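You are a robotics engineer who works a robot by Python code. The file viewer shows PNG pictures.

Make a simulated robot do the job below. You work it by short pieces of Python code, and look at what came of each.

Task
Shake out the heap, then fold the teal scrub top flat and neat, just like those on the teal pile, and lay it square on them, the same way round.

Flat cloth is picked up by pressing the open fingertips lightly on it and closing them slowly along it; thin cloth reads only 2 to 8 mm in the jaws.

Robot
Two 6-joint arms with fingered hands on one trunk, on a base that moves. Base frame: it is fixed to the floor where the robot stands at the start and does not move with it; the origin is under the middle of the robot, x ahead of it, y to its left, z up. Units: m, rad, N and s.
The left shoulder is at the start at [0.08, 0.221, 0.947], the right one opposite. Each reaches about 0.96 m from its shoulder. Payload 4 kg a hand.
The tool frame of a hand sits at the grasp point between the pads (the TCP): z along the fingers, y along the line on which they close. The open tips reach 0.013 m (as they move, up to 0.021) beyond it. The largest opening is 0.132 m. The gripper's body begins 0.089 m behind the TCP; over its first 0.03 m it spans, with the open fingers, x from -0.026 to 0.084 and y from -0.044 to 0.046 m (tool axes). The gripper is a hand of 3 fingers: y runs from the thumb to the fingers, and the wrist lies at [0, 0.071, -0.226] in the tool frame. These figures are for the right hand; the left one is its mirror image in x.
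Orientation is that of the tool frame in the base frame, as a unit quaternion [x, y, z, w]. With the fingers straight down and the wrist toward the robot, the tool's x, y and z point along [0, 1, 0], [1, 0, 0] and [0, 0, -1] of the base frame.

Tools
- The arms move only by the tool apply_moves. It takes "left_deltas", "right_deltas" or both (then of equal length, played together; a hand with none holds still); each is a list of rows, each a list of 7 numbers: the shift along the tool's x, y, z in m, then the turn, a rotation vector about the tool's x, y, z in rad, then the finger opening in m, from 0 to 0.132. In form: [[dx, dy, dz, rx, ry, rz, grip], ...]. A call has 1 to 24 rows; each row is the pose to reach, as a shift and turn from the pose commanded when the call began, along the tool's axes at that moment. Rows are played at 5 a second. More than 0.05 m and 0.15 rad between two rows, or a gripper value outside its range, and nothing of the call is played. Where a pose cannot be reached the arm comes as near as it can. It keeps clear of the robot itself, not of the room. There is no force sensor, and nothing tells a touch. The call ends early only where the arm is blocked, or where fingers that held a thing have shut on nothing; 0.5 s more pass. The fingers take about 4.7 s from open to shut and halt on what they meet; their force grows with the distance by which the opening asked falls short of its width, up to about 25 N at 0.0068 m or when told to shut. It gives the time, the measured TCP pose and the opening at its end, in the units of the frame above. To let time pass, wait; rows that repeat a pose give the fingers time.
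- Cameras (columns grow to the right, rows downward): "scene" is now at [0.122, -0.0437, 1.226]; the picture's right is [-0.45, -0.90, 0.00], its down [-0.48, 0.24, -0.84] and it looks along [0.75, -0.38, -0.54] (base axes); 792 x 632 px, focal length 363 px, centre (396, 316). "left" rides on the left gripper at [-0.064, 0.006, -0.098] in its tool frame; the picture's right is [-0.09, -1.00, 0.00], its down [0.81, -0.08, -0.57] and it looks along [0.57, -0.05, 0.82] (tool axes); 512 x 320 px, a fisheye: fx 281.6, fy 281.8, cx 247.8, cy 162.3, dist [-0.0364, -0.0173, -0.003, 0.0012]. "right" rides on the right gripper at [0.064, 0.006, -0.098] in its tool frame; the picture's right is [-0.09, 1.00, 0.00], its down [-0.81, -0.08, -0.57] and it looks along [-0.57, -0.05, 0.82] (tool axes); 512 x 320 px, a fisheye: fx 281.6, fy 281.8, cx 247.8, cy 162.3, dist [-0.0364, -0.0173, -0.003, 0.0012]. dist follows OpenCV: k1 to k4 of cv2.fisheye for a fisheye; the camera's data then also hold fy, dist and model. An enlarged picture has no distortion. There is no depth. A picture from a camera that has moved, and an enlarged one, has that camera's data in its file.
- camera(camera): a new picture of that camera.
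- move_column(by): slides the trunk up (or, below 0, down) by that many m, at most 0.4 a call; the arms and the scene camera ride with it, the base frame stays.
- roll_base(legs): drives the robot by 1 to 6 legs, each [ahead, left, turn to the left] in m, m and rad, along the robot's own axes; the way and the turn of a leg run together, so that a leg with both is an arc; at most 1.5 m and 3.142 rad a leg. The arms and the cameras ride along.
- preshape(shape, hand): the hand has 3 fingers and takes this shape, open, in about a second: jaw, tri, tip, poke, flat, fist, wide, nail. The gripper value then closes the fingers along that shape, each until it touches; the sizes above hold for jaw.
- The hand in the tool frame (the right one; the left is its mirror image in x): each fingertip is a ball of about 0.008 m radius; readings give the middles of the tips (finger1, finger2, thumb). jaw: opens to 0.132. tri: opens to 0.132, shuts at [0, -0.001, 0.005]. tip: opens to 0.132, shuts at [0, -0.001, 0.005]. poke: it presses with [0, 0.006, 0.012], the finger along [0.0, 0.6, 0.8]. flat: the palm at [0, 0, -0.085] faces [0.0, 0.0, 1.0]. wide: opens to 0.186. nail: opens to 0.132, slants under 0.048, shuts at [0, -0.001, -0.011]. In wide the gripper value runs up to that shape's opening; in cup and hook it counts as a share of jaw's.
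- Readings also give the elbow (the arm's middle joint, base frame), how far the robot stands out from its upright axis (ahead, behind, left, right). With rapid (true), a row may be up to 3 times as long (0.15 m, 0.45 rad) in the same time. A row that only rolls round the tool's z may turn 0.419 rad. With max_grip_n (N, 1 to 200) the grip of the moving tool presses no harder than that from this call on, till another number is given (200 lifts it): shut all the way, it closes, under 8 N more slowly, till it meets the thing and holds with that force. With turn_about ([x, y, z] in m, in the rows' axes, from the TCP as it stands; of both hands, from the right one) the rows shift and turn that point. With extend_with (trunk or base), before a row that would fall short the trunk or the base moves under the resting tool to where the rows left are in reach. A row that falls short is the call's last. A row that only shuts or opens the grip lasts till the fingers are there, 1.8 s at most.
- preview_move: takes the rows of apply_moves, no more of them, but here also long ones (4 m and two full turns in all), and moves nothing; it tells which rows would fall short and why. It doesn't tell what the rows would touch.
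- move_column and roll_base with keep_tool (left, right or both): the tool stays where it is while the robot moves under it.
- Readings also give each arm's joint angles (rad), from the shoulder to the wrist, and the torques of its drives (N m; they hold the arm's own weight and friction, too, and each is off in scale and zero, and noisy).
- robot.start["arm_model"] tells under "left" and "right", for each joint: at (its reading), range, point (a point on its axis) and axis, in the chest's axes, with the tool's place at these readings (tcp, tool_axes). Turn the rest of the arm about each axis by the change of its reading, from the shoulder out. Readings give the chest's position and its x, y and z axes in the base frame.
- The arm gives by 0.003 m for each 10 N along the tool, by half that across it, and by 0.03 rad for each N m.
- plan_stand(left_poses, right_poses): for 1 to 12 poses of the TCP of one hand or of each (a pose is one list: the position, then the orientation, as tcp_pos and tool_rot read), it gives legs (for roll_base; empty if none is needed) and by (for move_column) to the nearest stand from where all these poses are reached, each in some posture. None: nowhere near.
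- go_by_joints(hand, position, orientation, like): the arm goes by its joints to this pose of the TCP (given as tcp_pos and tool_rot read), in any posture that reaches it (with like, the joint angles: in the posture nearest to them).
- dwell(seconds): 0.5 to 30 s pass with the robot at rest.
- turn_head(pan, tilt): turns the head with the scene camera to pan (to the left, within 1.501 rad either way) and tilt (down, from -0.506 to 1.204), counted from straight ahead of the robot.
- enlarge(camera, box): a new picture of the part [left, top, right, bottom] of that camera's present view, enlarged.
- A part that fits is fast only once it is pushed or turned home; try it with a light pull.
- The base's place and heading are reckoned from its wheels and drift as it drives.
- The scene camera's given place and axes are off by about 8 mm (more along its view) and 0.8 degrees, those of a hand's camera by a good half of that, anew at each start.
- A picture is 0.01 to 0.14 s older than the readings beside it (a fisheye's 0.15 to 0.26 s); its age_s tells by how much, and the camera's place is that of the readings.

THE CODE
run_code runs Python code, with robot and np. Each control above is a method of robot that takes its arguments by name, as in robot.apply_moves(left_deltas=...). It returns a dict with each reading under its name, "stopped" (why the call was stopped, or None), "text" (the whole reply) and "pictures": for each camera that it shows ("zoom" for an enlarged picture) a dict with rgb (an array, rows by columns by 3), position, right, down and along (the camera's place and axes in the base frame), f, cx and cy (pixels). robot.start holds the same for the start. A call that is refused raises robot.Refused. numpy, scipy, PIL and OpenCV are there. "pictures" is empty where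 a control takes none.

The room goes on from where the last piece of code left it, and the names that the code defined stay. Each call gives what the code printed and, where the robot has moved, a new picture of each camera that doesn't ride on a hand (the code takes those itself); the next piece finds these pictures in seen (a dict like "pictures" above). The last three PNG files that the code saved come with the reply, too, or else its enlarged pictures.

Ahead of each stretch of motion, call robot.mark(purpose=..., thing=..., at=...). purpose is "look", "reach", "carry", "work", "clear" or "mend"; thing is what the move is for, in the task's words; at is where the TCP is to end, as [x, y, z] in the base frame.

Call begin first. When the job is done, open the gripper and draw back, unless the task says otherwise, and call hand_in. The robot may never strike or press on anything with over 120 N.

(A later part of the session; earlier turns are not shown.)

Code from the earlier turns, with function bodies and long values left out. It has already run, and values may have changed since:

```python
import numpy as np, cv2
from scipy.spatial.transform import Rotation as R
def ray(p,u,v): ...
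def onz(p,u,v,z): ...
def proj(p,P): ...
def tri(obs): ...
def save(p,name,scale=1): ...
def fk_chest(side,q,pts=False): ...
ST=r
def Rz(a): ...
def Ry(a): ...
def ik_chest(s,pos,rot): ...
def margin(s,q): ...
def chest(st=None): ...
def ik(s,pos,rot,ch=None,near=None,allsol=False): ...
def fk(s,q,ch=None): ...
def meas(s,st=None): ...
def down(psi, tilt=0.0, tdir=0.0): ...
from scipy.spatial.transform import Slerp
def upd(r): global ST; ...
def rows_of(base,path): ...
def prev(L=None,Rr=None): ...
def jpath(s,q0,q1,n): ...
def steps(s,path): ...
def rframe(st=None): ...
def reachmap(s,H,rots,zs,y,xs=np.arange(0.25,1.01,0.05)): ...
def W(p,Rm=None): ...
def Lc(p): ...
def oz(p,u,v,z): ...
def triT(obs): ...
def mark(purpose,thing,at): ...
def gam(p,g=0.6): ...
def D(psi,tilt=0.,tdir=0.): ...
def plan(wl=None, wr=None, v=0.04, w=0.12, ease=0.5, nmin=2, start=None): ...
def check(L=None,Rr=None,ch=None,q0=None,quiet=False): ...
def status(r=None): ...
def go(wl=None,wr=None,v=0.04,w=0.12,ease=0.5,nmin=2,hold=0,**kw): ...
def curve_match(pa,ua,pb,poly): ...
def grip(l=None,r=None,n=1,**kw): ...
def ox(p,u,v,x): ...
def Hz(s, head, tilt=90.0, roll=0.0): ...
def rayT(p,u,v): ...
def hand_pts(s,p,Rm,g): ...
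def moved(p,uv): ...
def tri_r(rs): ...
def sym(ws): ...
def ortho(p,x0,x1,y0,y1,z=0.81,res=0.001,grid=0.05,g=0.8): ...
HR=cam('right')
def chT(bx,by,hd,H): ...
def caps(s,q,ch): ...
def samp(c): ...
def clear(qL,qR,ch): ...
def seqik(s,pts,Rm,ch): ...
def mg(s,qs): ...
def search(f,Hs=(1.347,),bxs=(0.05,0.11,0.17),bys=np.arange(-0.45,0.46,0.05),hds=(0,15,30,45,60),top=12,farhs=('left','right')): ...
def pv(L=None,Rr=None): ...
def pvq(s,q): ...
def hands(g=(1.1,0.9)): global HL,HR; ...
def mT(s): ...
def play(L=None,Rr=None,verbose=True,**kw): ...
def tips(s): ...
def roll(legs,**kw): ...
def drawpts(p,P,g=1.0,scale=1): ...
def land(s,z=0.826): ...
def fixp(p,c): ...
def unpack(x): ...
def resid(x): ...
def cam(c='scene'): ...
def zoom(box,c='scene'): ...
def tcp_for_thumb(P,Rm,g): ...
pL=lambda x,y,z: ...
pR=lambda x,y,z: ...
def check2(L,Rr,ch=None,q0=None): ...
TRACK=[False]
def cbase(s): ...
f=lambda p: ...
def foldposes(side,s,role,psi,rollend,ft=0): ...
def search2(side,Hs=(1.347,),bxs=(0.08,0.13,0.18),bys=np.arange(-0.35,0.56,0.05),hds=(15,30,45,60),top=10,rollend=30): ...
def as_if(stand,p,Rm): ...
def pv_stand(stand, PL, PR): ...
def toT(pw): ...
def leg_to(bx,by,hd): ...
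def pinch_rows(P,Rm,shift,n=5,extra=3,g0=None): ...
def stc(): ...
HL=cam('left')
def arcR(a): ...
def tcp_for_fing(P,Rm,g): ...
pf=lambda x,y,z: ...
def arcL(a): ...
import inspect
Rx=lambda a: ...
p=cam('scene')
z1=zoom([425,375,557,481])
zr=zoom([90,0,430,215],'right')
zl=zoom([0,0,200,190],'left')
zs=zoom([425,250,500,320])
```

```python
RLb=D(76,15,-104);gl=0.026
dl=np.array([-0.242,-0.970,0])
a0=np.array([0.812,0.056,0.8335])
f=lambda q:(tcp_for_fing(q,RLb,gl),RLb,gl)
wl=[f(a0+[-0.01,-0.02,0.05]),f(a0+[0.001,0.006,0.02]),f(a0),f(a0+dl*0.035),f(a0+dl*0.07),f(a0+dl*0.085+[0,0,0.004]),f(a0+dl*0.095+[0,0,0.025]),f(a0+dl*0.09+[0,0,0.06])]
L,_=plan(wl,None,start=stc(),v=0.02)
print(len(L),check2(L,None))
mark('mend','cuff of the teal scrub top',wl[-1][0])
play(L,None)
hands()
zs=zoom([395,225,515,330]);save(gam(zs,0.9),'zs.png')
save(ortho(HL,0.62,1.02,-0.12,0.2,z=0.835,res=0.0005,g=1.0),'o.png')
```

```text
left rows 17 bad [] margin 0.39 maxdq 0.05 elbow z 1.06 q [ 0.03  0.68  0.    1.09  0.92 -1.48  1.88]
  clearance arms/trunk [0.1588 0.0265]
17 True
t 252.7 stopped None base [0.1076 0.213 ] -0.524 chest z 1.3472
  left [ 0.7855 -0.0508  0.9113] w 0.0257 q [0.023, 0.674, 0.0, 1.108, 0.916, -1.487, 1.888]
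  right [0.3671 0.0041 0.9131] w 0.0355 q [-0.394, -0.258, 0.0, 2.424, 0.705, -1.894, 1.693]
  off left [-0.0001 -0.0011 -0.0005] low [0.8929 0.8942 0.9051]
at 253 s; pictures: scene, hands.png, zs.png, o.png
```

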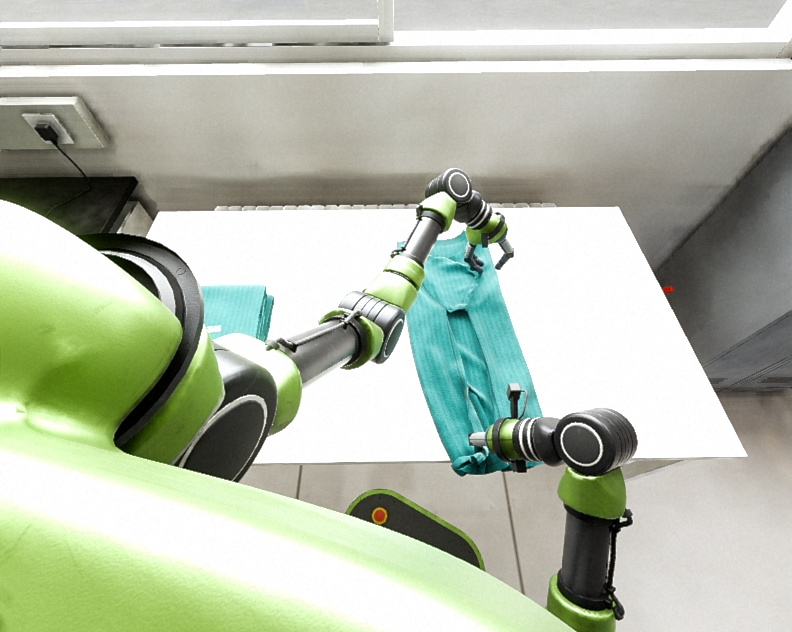

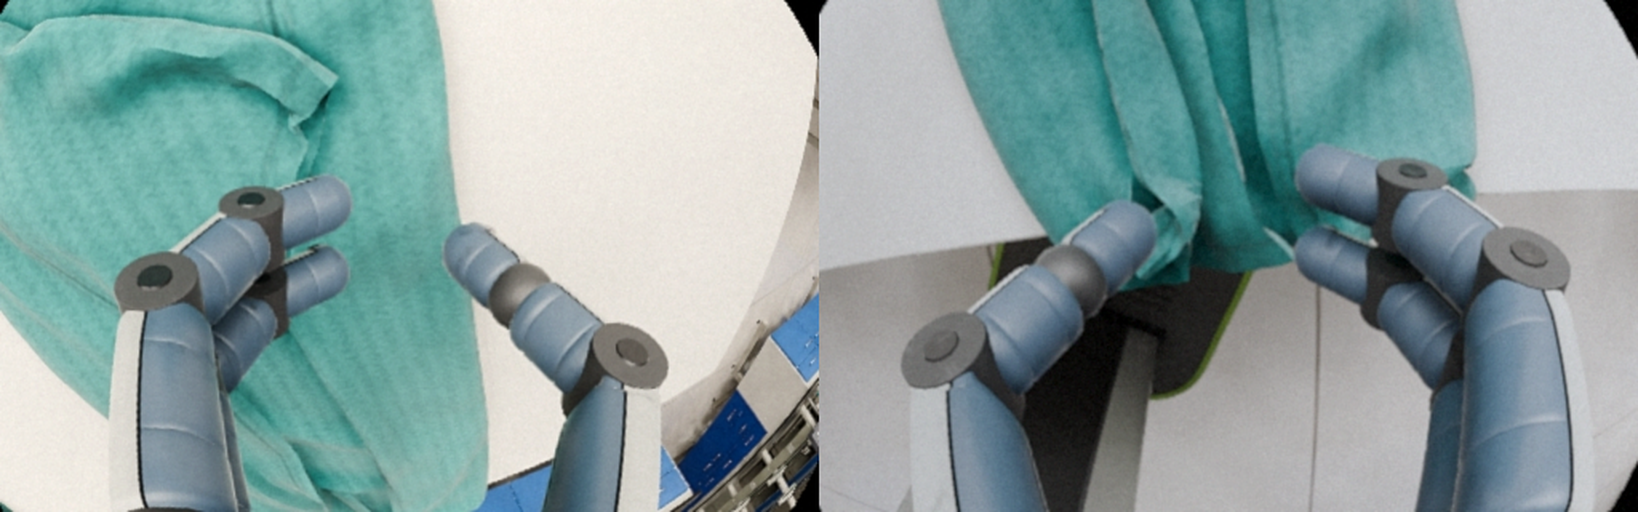

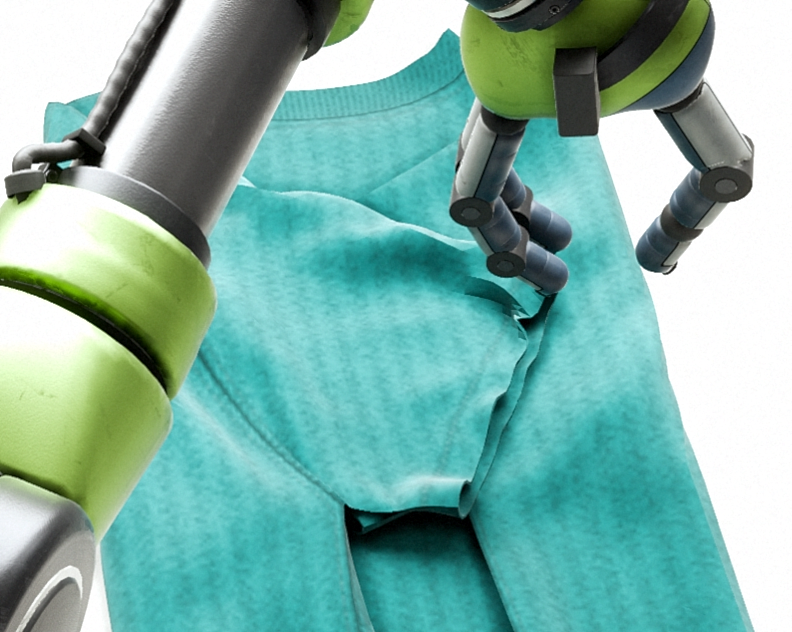

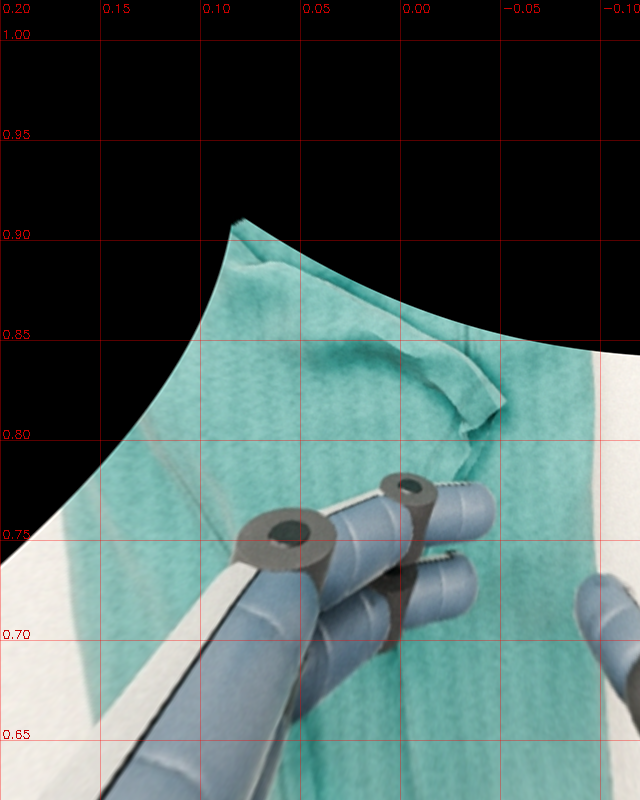

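```python
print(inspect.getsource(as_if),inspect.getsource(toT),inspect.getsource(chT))
st=(0.045,0.025,0.)
RLp=Rx(-15)@D(90,8,0);RRp=Rx(15)@D(-90,8,0)
print(as_if(st,[0.39,0.10,0.95],RLp))
```

```text
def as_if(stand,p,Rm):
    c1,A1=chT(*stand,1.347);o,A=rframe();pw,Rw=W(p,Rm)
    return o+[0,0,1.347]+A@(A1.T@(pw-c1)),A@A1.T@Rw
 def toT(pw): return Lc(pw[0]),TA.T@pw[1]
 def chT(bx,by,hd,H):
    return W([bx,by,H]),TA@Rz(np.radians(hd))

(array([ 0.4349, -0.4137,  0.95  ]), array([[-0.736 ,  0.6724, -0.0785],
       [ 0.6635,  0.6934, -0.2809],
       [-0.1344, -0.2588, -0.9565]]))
at 253 s; pictures: none, as the robot has not moved
```

```python
al=toT(as_if(st,[0.40,0.14,0.96],RLp));ar=toT(as_if(st,[0.40,-0.13,0.96],RRp))
print(al[0],ar[0])
S=stc();pl,pr=mT('left')[0],mT('right')[0]
L,Rr=plan([(pl+[-0.06,0.02,0.04],),(al[0],al[1],0.02)],[(pr+[0,-0.02,0.025],),(ar[0],ar[1],0.02)],start=S,v=0.04)
print(len(L),check2(L,Rr));print(leg_to(*st))
# poses at the new stand
ch=chT(*st,1.347)
for s,P,Rm in (('left',[0.385,0.06,0.842],RLp),('left',[0.385,0.14,0.842],RLp),('right',[0.385,-0.09,0.842],RRp),('right',[0.36,0.10,0.845],Rx(15)@D(-90,8,0)),('right',[0.33,0.05,0.845],Rx(15)@D(-90,8,0))):
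    print(s,ik(s,*W(P,Rm),ch,near=np.array(ST[s+'_joint angles'])))
```

```text
[0.4725 0.135  0.96  ] [ 0.3374 -0.0988  0.96  ]
left rows 11 bad [] margin 0.10 maxdq 0.16 elbow z 0.97 q [ 0.09 -0.21  0.    2.46  1.06 -1.91  2.  ]
right rows 11 bad [] margin 0.00 maxdq 0.07 elbow z 9.00 q [ 0.22 -0.2   0.    2.44  1.13 -2.    1.96]
  clearance arms/trunk [0.1577 0.0078]
11 True
[np.float64(-0.011869133831096564), np.float64(-0.2000781770862447), np.float64(0.524)]
left [-0.2522 -0.3736  0.      2.2137  0.8867 -1.4239  1.8478]
left [ 0.0872 -0.3929  0.      2.2271  0.9802 -1.6844  1.6488]
right [ 0.087  -0.3925  0.      2.2263  0.9801 -1.6841  1.6488]
right [-0.6873 -0.2916  0.      2.1607  0.6689 -1.1488  2.1777]
right [-0.5954 -0.4474  0.      2.2711  0.7361 -1.1714  2.0721]
at 253 s; pictures: none, as the robot has not moved
```

```python
RLh=Rx(-12)@D(90,14,0);RRh=Rx(10)@D(-90,14,0)
al=toT(as_if(st,[0.40,0.13,0.945],RLh));ar=toT(as_if(st,[0.40,-0.125,0.945],RRh))
L,Rr=plan([(pl+[-0.06,0.02,0.03],),(al[0],al[1],0.02)],[(pr+[0,-0.02,0.02],),(ar[0],ar[1],0.02)],start=S,v=0.04)
assert check2(L,Rr)
mark('mend','pleated hem of the teal scrub top',[0.40,0.13,0.945])
play(L,Rr,verbose=False)
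roll([leg_to(*st)]);TRACK[0]=False
upd(robot.turn_head(pan=0.0,tilt=1.0))
hands()
p=cam('scene')
save(ortho(p,0.28,1.08,-0.2,0.32,z=0.83,res=0.0008),'o.png')
save(np.hstack([ortho(HL,0.28,0.56,-0.16,0.22,z=0.83,res=0.0005,g=1.0),ortho(HR,0.28,0.56,-0.16,0.22,z=0.83,res=0.0005,g=0.8)]),'o2.png')
```

```text
left rows 10 bad [] margin 0.08 maxdq 0.17 elbow z 0.97 q [ 0.01 -0.31  0.    2.49  0.93 -1.77  1.89]
right rows 10 bad [] margin 0.03 maxdq 0.07 elbow z 9.00 q [ 0.15 -0.29  0.    2.49  0.97 -1.88  1.82]
  clearance arms/trunk [0.1471 0.0053]
t 257.2 stopped None base [0.0387 0.0257] 0.008 chest z 1.3472
  left [0.3977 0.1359 0.945 ] w 0.0211 q [0.002, -0.304, 0.0, 2.492, 0.922, -1.768, 1.902]
  right [ 0.3997 -0.1187  0.945 ] w 0.0199 q [0.152, -0.293, 0.0, 2.494, 0.965, -1.888, 1.826]
at 259 s; pictures: scene, hands.png, o.png, o2.png
```

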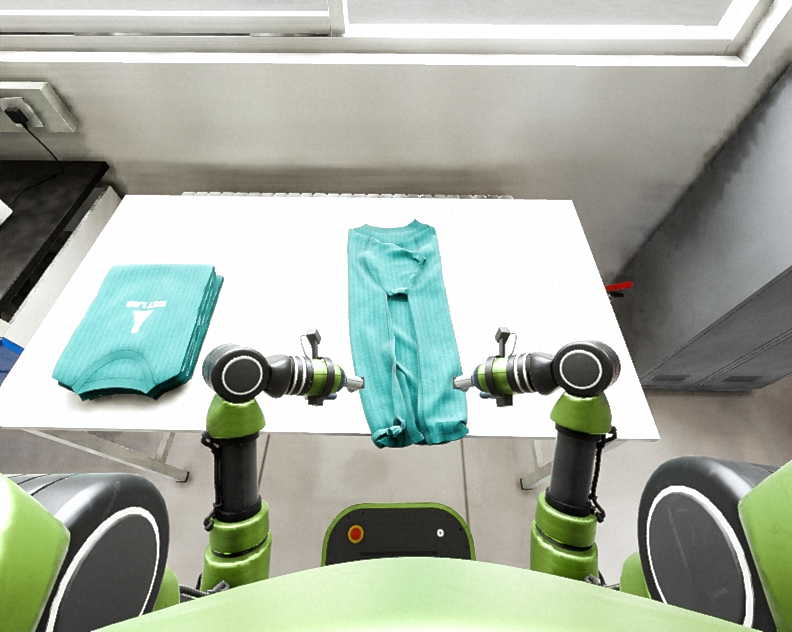

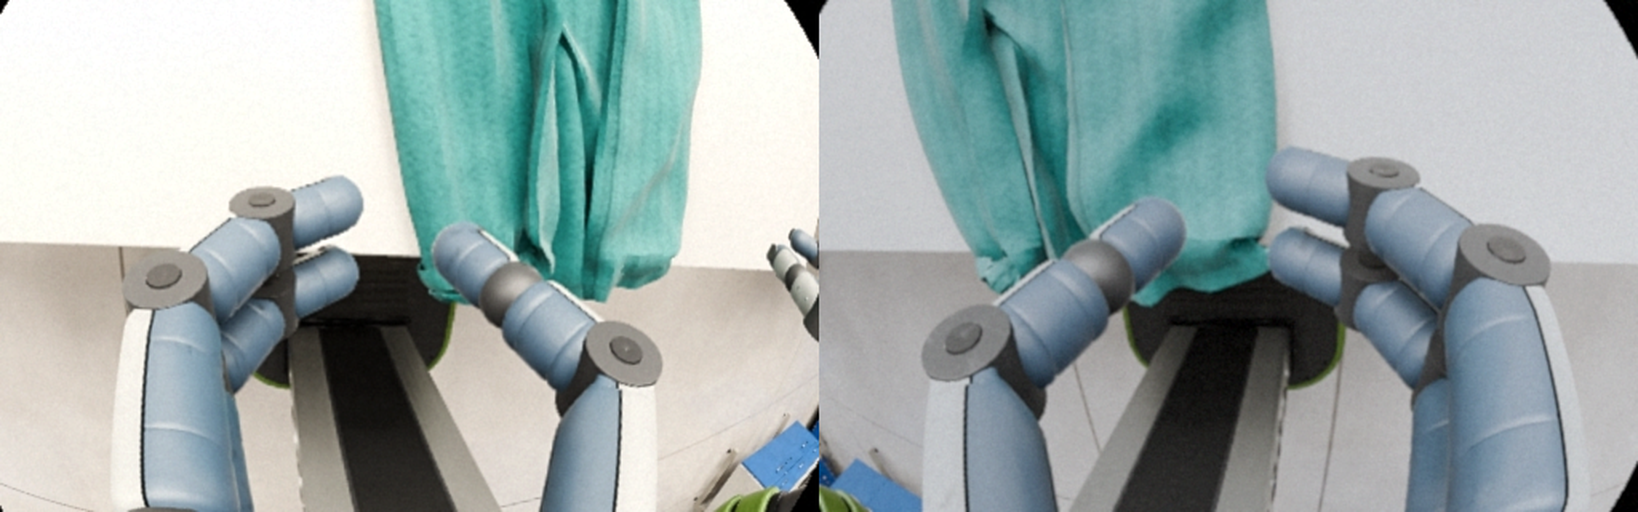

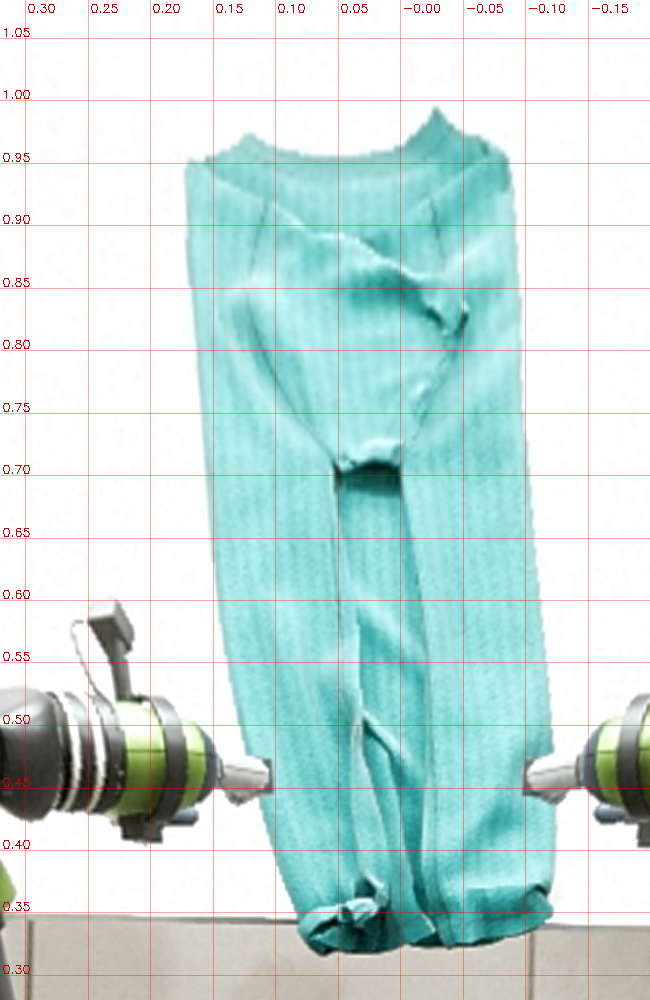

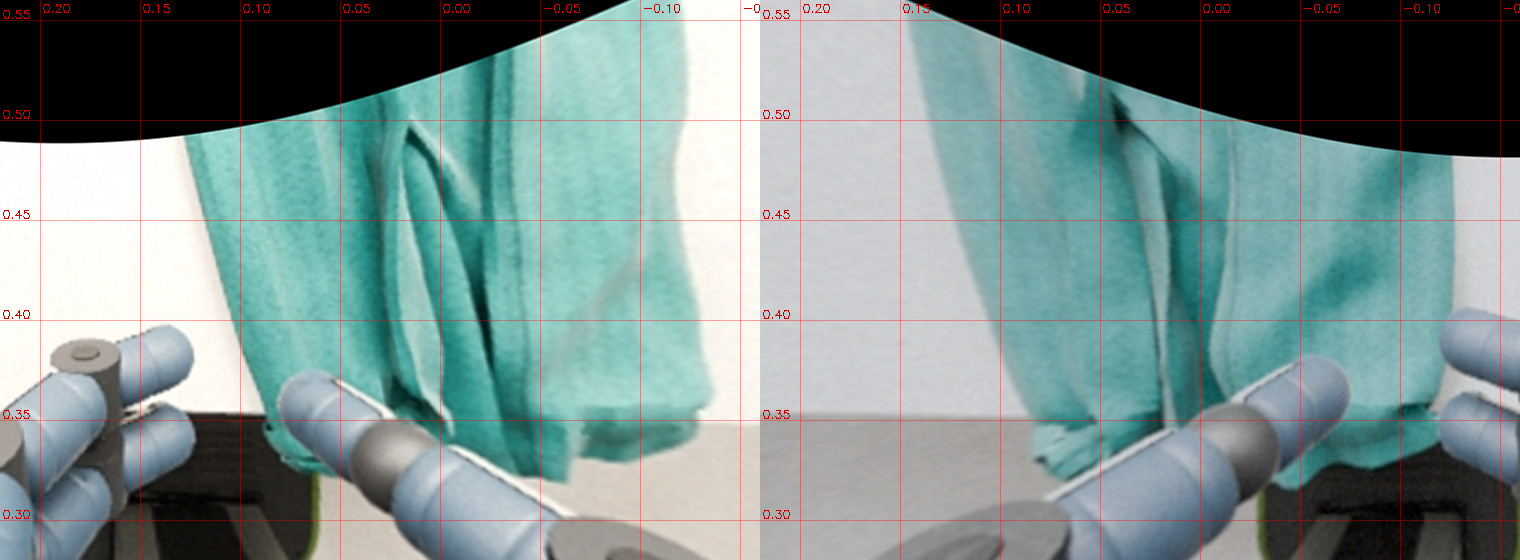

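```python
z1=zoom([352,345,484,451]);save(gam(z1,0.8),'z1.png',1.4)
z2=zoom([30,245,240,412]);save(gam(z2,0.9),'z2.png',1.2)
```

```text
at 259 s; pictures: z1.png, z2.png
```

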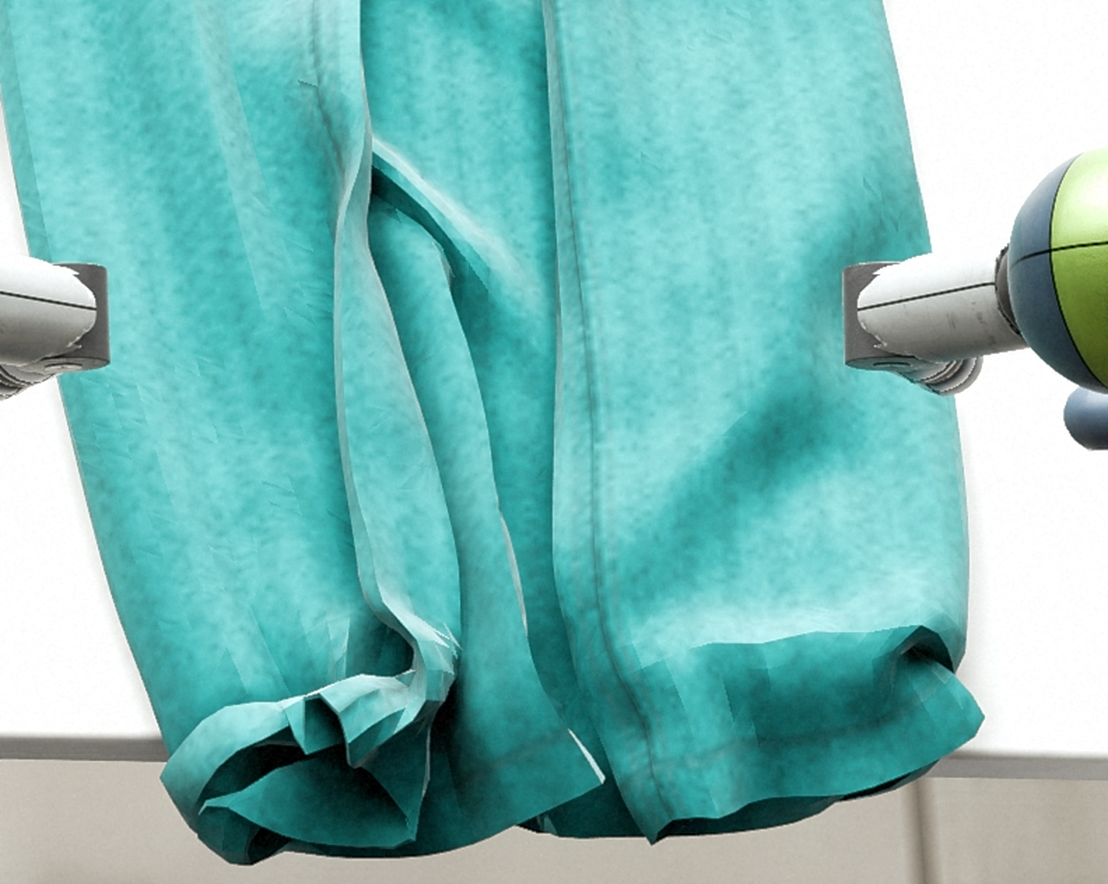

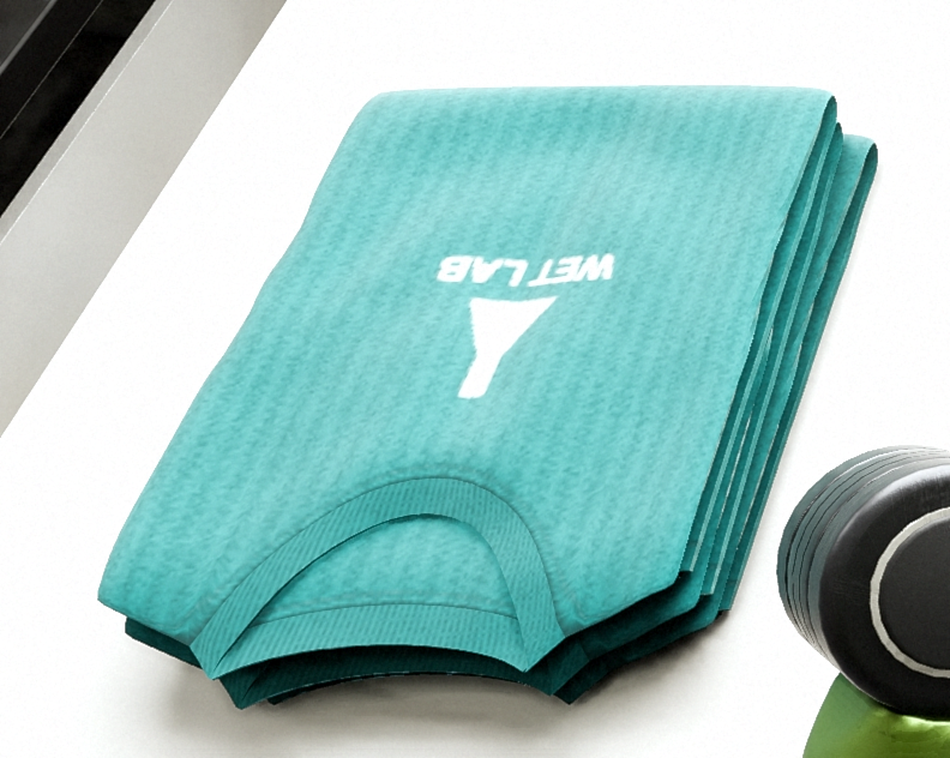

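```python
RLp=Rx(-18)@D(90,0,0);RRp=Rx(18)@D(-90,0,0);g=0.02
zb=0.8232
fl=lambda q:(tcp_for_fing(q,RLp,g),RLp,g)
fr=lambda q:(tcp_for_fing(q,RRp,g),RRp,g)
wl=[fl([0.412,0.086,0.865]),fl([0.412,0.084,0.834])]
wr=[fr([0.412,-0.105,0.865]),fr([0.412,-0.103,0.834])]
L,Rr=plan(wl,wr,v=0.03)
print(len(L),check2(L,Rr))
mark('mend','pleated hem of the teal scrub top',wl[-1][0])
play(L,Rr)
print(tips('left'),tips('right'))
hands()
```

```text
left rows 5 bad [] margin 0.14 maxdq 0.11 elbow z 9.00 q [-0.14 -0.2   0.    2.09  1.   -1.63  1.91]
right rows 5 bad [] margin 0.13 maxdq 0.11 elbow z 9.00 q [ 0.1  -0.22  0.    2.11  1.06 -1.81  1.8 ]
  clearance arms/trunk [0.0733 0.0083]
5 True
t 261.0 stopped None base [0.0387 0.0255] 0.008 chest z 1.3472
  left [0.4121 0.0694 0.8516] w 0.0211 q [-0.14, -0.209, 0.0, 2.101, 1.002, -1.628, 1.913]
  right [ 0.4122 -0.0869  0.8524] w 0.0199 q [0.101, -0.222, 0.0, 2.117, 1.052, -1.817, 1.799]
  off left [ 0.0001  0.001  -0.0007] low [0.8332 0.8329 0.8457]
  off right [0.0002 0.0005 0.0001] low [0.8343 0.8342 0.8465]
[[0.4241 0.0853 0.8412]
 [0.4002 0.0851 0.8409]
 [0.4118 0.0507 0.8537]] [[ 0.425  -0.1028  0.8423]
 [ 0.3995 -0.1033  0.8422]
 [ 0.4119 -0.0679  0.8545]]
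at 261 s; pictures: scene, hands.png
```

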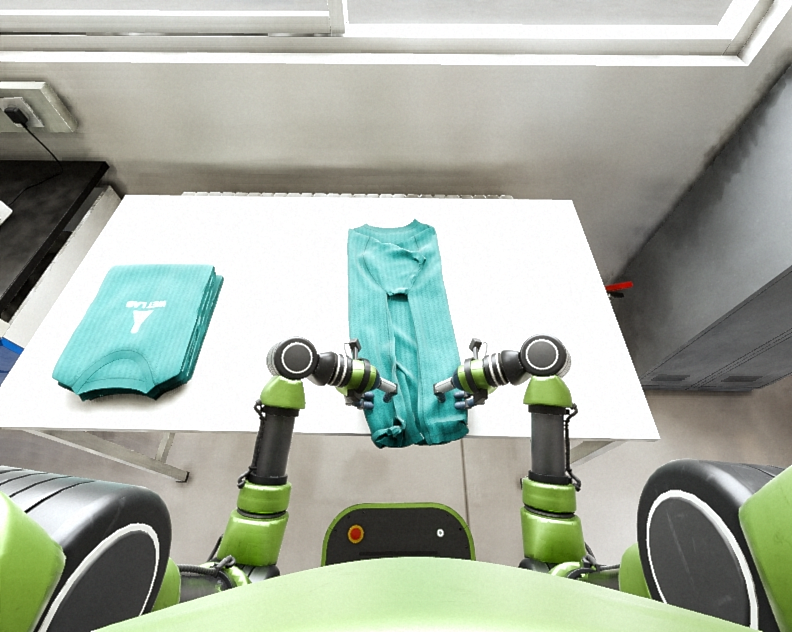

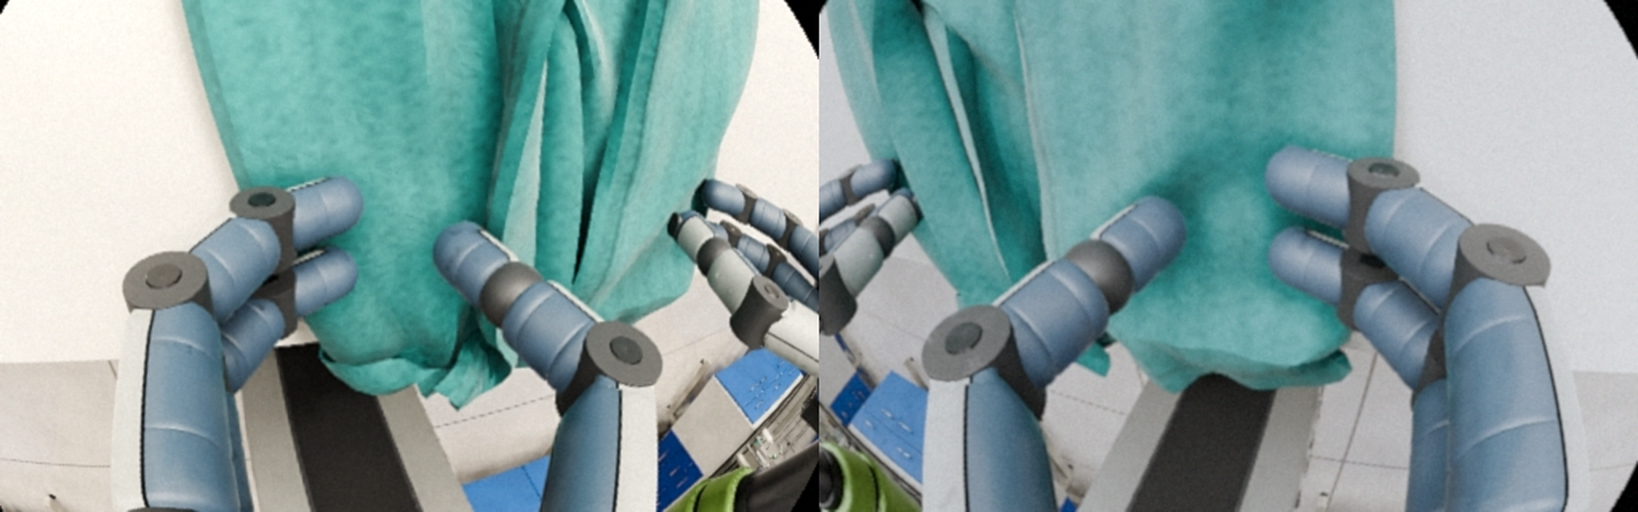

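```python
RLp2=Rz(np.radians(-13))@RLp
fl2=lambda q:(tcp_for_fing(q,RLp2,g),RLp2,g)
go([fl([0.412,0.084,0.8235])],[fr([0.412,-0.103,0.8232])],v=0.006,nmin=3);TRACK[0]=True
L,Rr=plan([fl2([0.389,0.144,0.8235])],[fr([0.389,-0.088,0.8232])],v=0.012,start=stc())
print(len(L),check2(L,Rr))
play(L,Rr)
hands();p=cam('scene')
save(ortho(p,0.25,1.05,-0.2,0.32,z=0.83,res=0.0008),'o.png')
z1=zoom([330,345,484,468]);save(gam(z1,0.8),'z1.png',1.4)
```

```text
left rows 3 bad [] margin 0.38 maxdq 0.01 elbow z 9.00 q [-0.14 -0.21  0.    2.07  1.   -1.61  1.88]
right rows 3 bad [] margin 0.20 maxdq 0.02 elbow z 9.00 q [ 0.1  -0.22  0.    2.08  1.05 -1.8   1.77]
t 262.1 stopped None base [0.0387 0.0255] 0.008 chest z 1.3473
  left [0.4119 0.0689 0.8428] w 0.0211 q [-0.141, -0.211, 0.0, 2.075, 1.004, -1.621, 1.888]
  right [ 0.4119 -0.0869  0.8419] w 0.0199 q [0.106, -0.227, 0.0, 2.087, 1.054, -1.803, 1.768]
  off left [-0.0001  0.0005  0.001 ] low [0.8244 0.8241 0.8369]
  off right [-0.0001  0.0005  0.0004] low [0.8236 0.8236 0.8362]
left rows 6 bad [] margin 0.05 maxdq 0.07 elbow z 9.00 q [ 0.05 -0.2   0.    2.06  1.08 -1.96  1.68]
right rows 6 bad [] margin 0.21 maxdq 0.01 elbow z 9.00 q [ 0.06 -0.29  0.    2.13  1.04 -1.75  1.78]
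  clearance arms/trunk [0.0792 0.011 ]
6 True
t 263.8 stopped None base [0.0387 0.0255] 0.008 chest z 1.3472
  left [0.3863 0.1284 0.8433] w 0.0203 q [0.049, -0.204, 0.0, 2.072, 1.082, -1.963, 1.679]
  right [ 0.3889 -0.0723  0.8417] w 0.0199 q [0.061, -0.293, 0.0, 2.142, 1.044, -1.759, 1.78]
  off left [ 0.0008 -0.0004  0.0015] low [0.8249 0.8245 0.8375]
  off right [-0.0001  0.0002  0.0002] low [0.8234 0.8234 0.836 ]
at 264 s; pictures: scene, hands.png, o.png, z1.png
```

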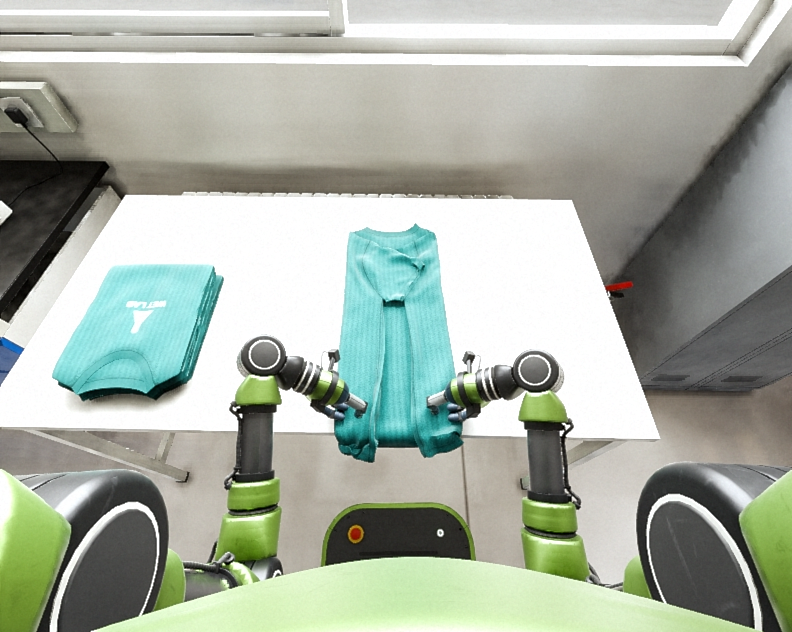

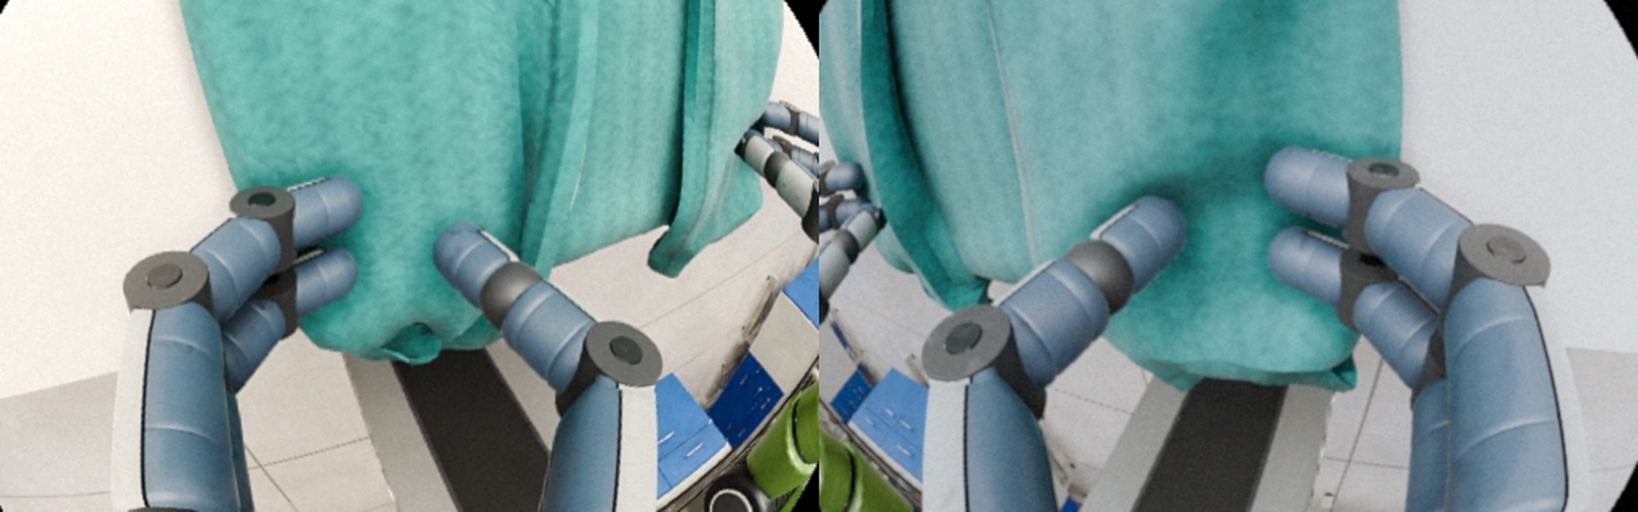

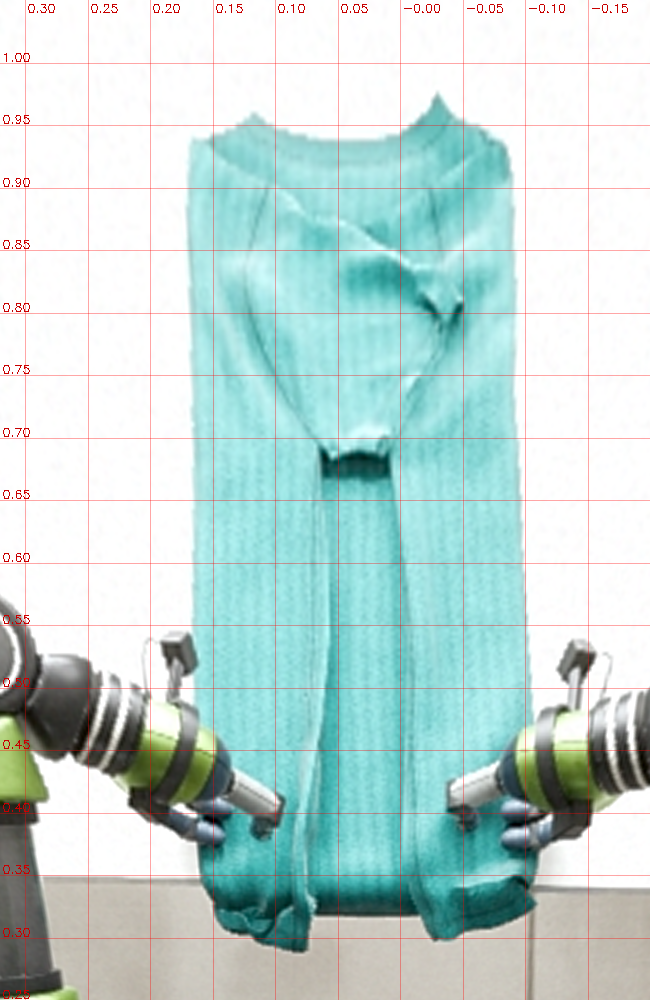

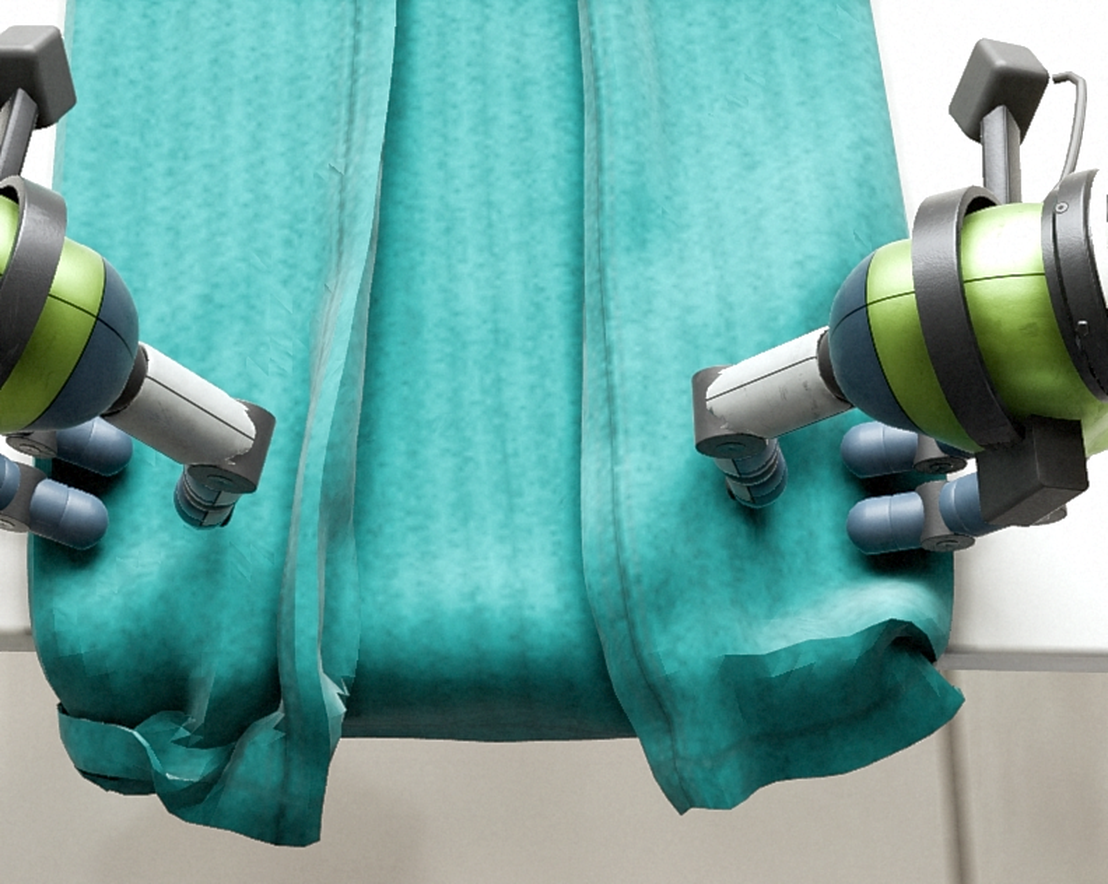

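```python
rows=[]
n=12
for i in range(1,n+1):
    gg=0.02+(0.074-0.02)*i/n
    hz=0.0127+(0.0085-0.0127)*min(1,i/5)
    lean=np.degrees(np.arcsin(hz/(gg+0.016)))
    Rm=Rz(np.radians(-13+4*i/n))@Rx(-lean)@D(90,0,0)
    rows.append((*W(tcp_for_fing([0.389,0.144,0.8243],Rm,gg),Rm),gg))
print(check2(rows,None))
mark('work','edge of the left flap of the teal scrub top',Lc(rows[-1][0]))
play(rows,None)
print(tips('left'))
hands()
z1=zoom([330,345,484,468]);save(gam(z1,0.8),'z1.png',1.4)
```

```text
left rows 12 bad [] margin 0.06 maxdq 0.05 elbow z 9.00 q [-0.2  -0.23  0.    2.16  0.82 -1.8   1.86]
  clearance arms/trunk [0.0845 0.0114]
True
t 267.5 stopped None base [0.0387 0.0255] 0.008 chest z 1.3472
  left [0.3827 0.1003 0.8427] w 0.0683 q [-0.206, -0.23, 0.0, 2.169, 0.815, -1.801, 1.859]
  right [ 0.3889 -0.0723  0.8418] w 0.0199 q [0.061, -0.293, 0.0, 2.142, 1.044, -1.759, 1.78]
  off left [0.0006 0.0001 0.0012] low [0.8263 0.8252 0.8342]
[[0.4011 0.1415 0.8343]
 [0.3786 0.1474 0.8332]
 [0.3761 0.0605 0.8422]]
at 268 s; pictures: scene, hands.png, z1.png
```

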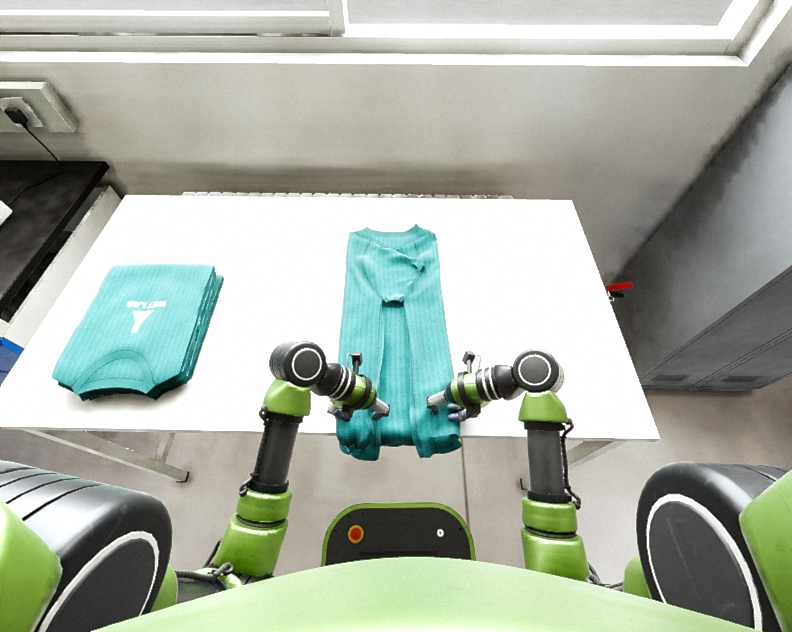

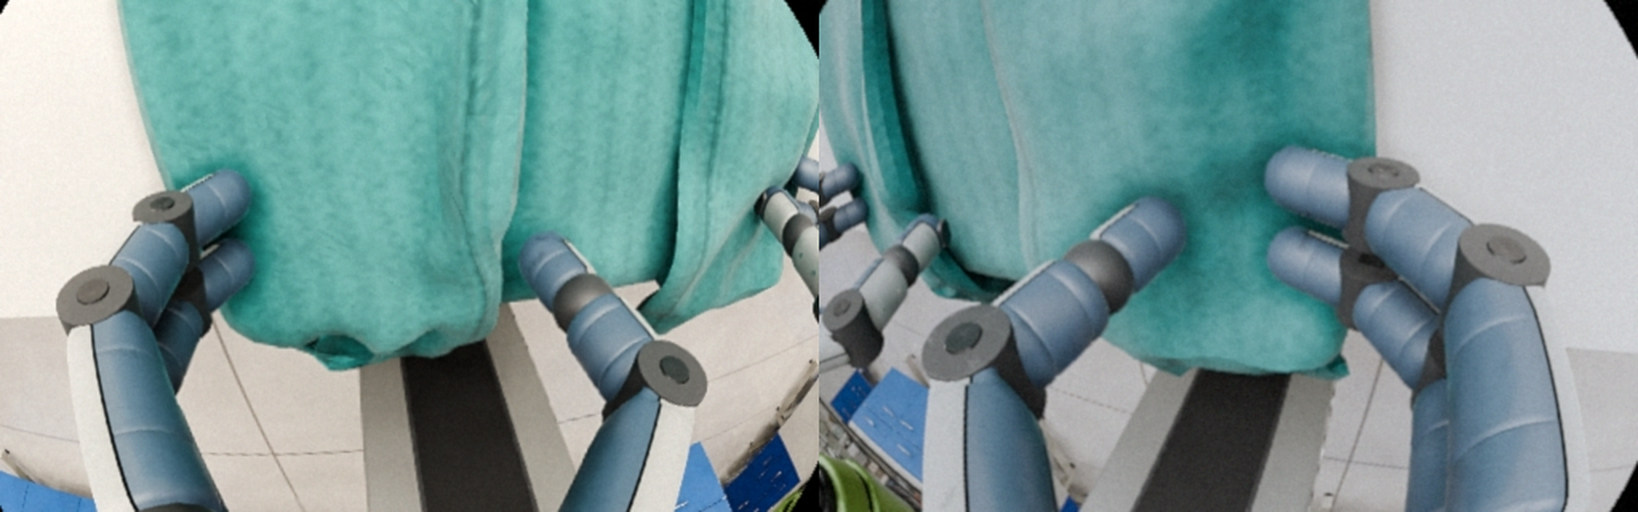

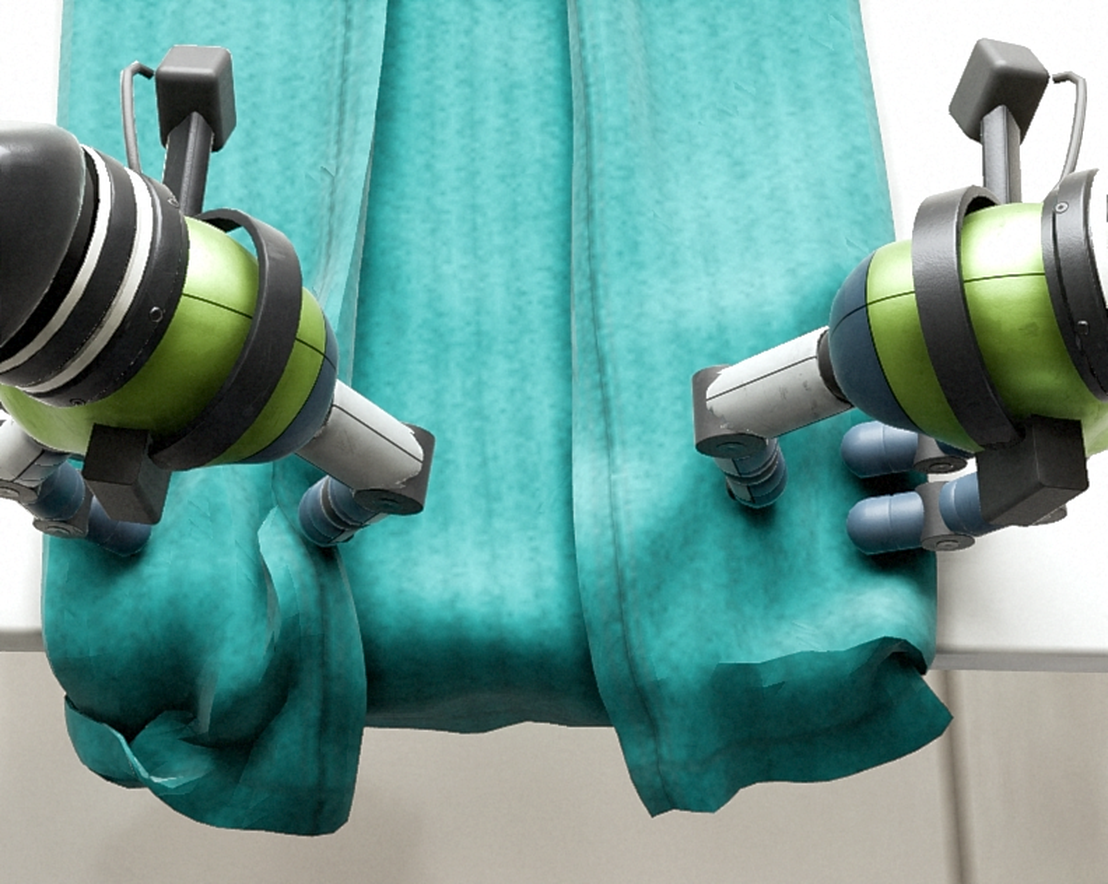

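```python
gL=0.05;gR=0.03
RLs=Rx(-8)@D(84,0,0);RRs=Rx(5)@D(-90,0,0)
pts=[(0.388,0.8325),(0.35,0.8315),(0.322,0.822),(0.305,0.803),(0.288,0.80),(0.285,0.84),(0.33,0.90),(0.42,0.94)]
yl=[0.143,0.14,0.137,0.137,0.137,0.14,0.15,0.16];yr=[-0.088,-0.088,-0.088,-0.088,-0.088,-0.09,-0.10,-0.11]
RLs2=D(105,0,0);RRs2=D(-105,0,0)
def mk(ys,R0,R1,gs,tl):
    out=[]
    for i,((x,z),y) in enumerate(zip(pts,ys)):
        Rm=R0 if i<5 else Slerp([0,1],R.from_matrix([R0,R1]))((i-4)/3).as_matrix()
        out.append((tcp_for_fing([x,y,z],Rm,gs[i]),Rm,gs[i]))
    return out
wl=mk(yl,RLs,D(105,12,0),[0.07,0.062,0.056,0.05,0.046,0.04,0.04,0.04],0);wr=mk(yr,RRs,D(-105,12,0),[0.022,0.026,0.03,0.03,0.03,0.035,0.04,0.04],0)
L,Rr=plan(wl,wr,v=0.02,start=stc())
print(len(L),check2(L,Rr))
# reach at the collar corners
for bx in (0.17,0.19):
  for H in (1.347,1.30,1.27):
    ch=chT(bx,0.04,0,H);o=[]
    for psi in (90,100,110,120,135):
        q=None
        for x in np.arange(0.99,0.80,-0.005):
            q=ik('left',*W([x,0.145,0.835],D(psi,1,psi)),ch,near=np.array([0,0.7,0,0.8,0.5,-1.6,1.8]))
            if q is not None: break
        o.append((psi,round(x,3),None if q is None else round(q[5],2)))
    print(bx,H,o)
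```

```text
left rows 21 bad [] margin 0.00 maxdq 0.08 elbow z 9.00 q [-0.19 -0.18  0.    2.49  0.6  -1.73  2.21]
right rows 21 bad [14, 15, 16] margin 0.00 maxdq 0.21 elbow z 9.00 q [-0.18 -0.19  0.    2.49  0.59 -1.73  2.22]
  clearance arms/trunk [0.0739 0.0155]
21 False
0.17 1.347 [(90, np.float64(0.905), np.float64(-1.35)), (100, np.float64(0.915), np.float64(-1.26)), (110, np.float64(0.925), np.float64(-1.15)), (120, np.float64(0.935), np.float64(-1.04)), (135, np.float64(0.95), np.float64(-0.87))]
0.17 1.3 [(90, np.float64(0.925), np.float64(-1.37)), (100, np.float64(0.935), np.float64(-1.29)), (110, np.float64(0.945), np.float64(-1.19)), (120, np.float64(0.955), np.float64(-1.09)), (135, np.float64(0.97), np.float64(-0.9))]
0.17 1.27 [(90, np.float64(0.935), np.float64(-1.4)), (100, np.float64(0.945), np.float64(-1.33)), (110, np.float64(0.955), np.float64(-1.23)), (120, np.float64(0.965), np.float64(-1.12)), (135, np.float64(0.98), np.float64(-0.94))]
0.19 1.347 [(90, np.float64(0.925), np.float64(-1.35)), (100, np.float64(0.935), np.float64(-1.26)), (110, np.float64(0.945), np.float64(-1.15)), (120, np.float64(0.955), np.float64(-1.04)), (135, np.float64(0.97), np.float64(-0.87))]
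0.19 1.3 [(90, np.float64(0.945), np.float64(-1.37)), (100, np.float64(0.955), np.float64(-1.29)), (110, np.float64(0.965), np.float64(-1.19)), (120, np.float64(0.975), np.float64(-1.09)), (135, np.float64(0.99), np.float64(-0.9))]
0.19 1.27 [(90, np.float64(0.955), np.float64(-1.4)), (100, np.float64(0.965), np.float64(-1.33)), (110, np.float64(0.975), np.float64(-1.23)), (120, np.float64(0.985), np.float64(-1.12)), (135, np.float64(0.99), np.float64(-1.05))]
at 268 s; pictures: none, as the robot has not moved
```

```python
pts=[(0.388,0.8325),(0.35,0.8315),(0.322,0.822),(0.305,0.804),(0.293,0.803),(0.297,0.845),(0.35,0.885),(0.44,0.93)]
def mk2(ys,Rs,gs): return [(tcp_for_fing([x,y,z],Rm,g_),Rm,g_) for (x,z),y,Rm,g_ in zip(pts,ys,Rs,gs)]
RsL=[RLs,RLs,Rx(-6)@D(90,0,0),Rx(-4)@D(94,0,0),Rx(-2)@D(98,1,0),D(102,4,0),D(105,8,0),D(105,8,0)]
RsR=[RRs,RRs,RRs,Rx(3)@D(-94,0,0),Rx(1)@D(-98,1,0),D(-102,4,0),D(-105,8,0),D(-105,8,0)]
wl=mk2(yl,RsL,[0.07,0.062,0.056,0.05,0.046,0.04,0.04,0.04]);wr=mk2(yr,RsR,[0.022,0.026,0.03,0.03,0.03,0.035,0.04,0.04])
L,Rr=plan(wl,wr,v=0.022,start=stc())
print(len(L),check2(L,Rr))
```

```text
left rows 20 bad [] margin 0.07 maxdq 0.11 elbow z 9.00 q [-0.16 -0.1   0.    2.38  0.63 -1.78  2.23]
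right rows 20 bad [] margin 0.06 maxdq 0.12 elbow z 9.00 q [-0.15 -0.11  0.    2.39  0.62 -1.77  2.24]
  clearance arms/trunk [0.0721 0.0152]
20 True
at 268 s; pictures: none, as the robot has not moved
```

```python
mark('work','hem of the teal scrub top',wl[-1][0])
play(L,Rr);TRACK[0]=False
hands();p=cam('scene')
save(ortho(p,0.25,1.05,-0.2,0.32,z=0.83,res=0.0008),'o.png')
z1=zoom([320,345,484,476]);save(gam(z1,0.8),'z1.png',1.4)
```

```text
t 273.2 stopped None base [0.0387 0.0255] 0.008 chest z 1.3472
  left [0.4469 0.133  0.9462] w 0.0406 q [-0.166, -0.099, 0.0, 2.391, 0.625, -1.785, 2.234]
  right [ 0.4467 -0.0832  0.9461] w 0.0378 q [-0.15, -0.112, 0.0, 2.402, 0.625, -1.78, 2.238]
  off left [0.0004 0.0001 0.0006] low [0.9334 0.9306 0.9362]
  off right [ 0.0002 -0.0003  0.0005] low [0.934  0.9294 0.9352]
at 273 s; pictures: scene, hands.png, o.png, z1.png
```

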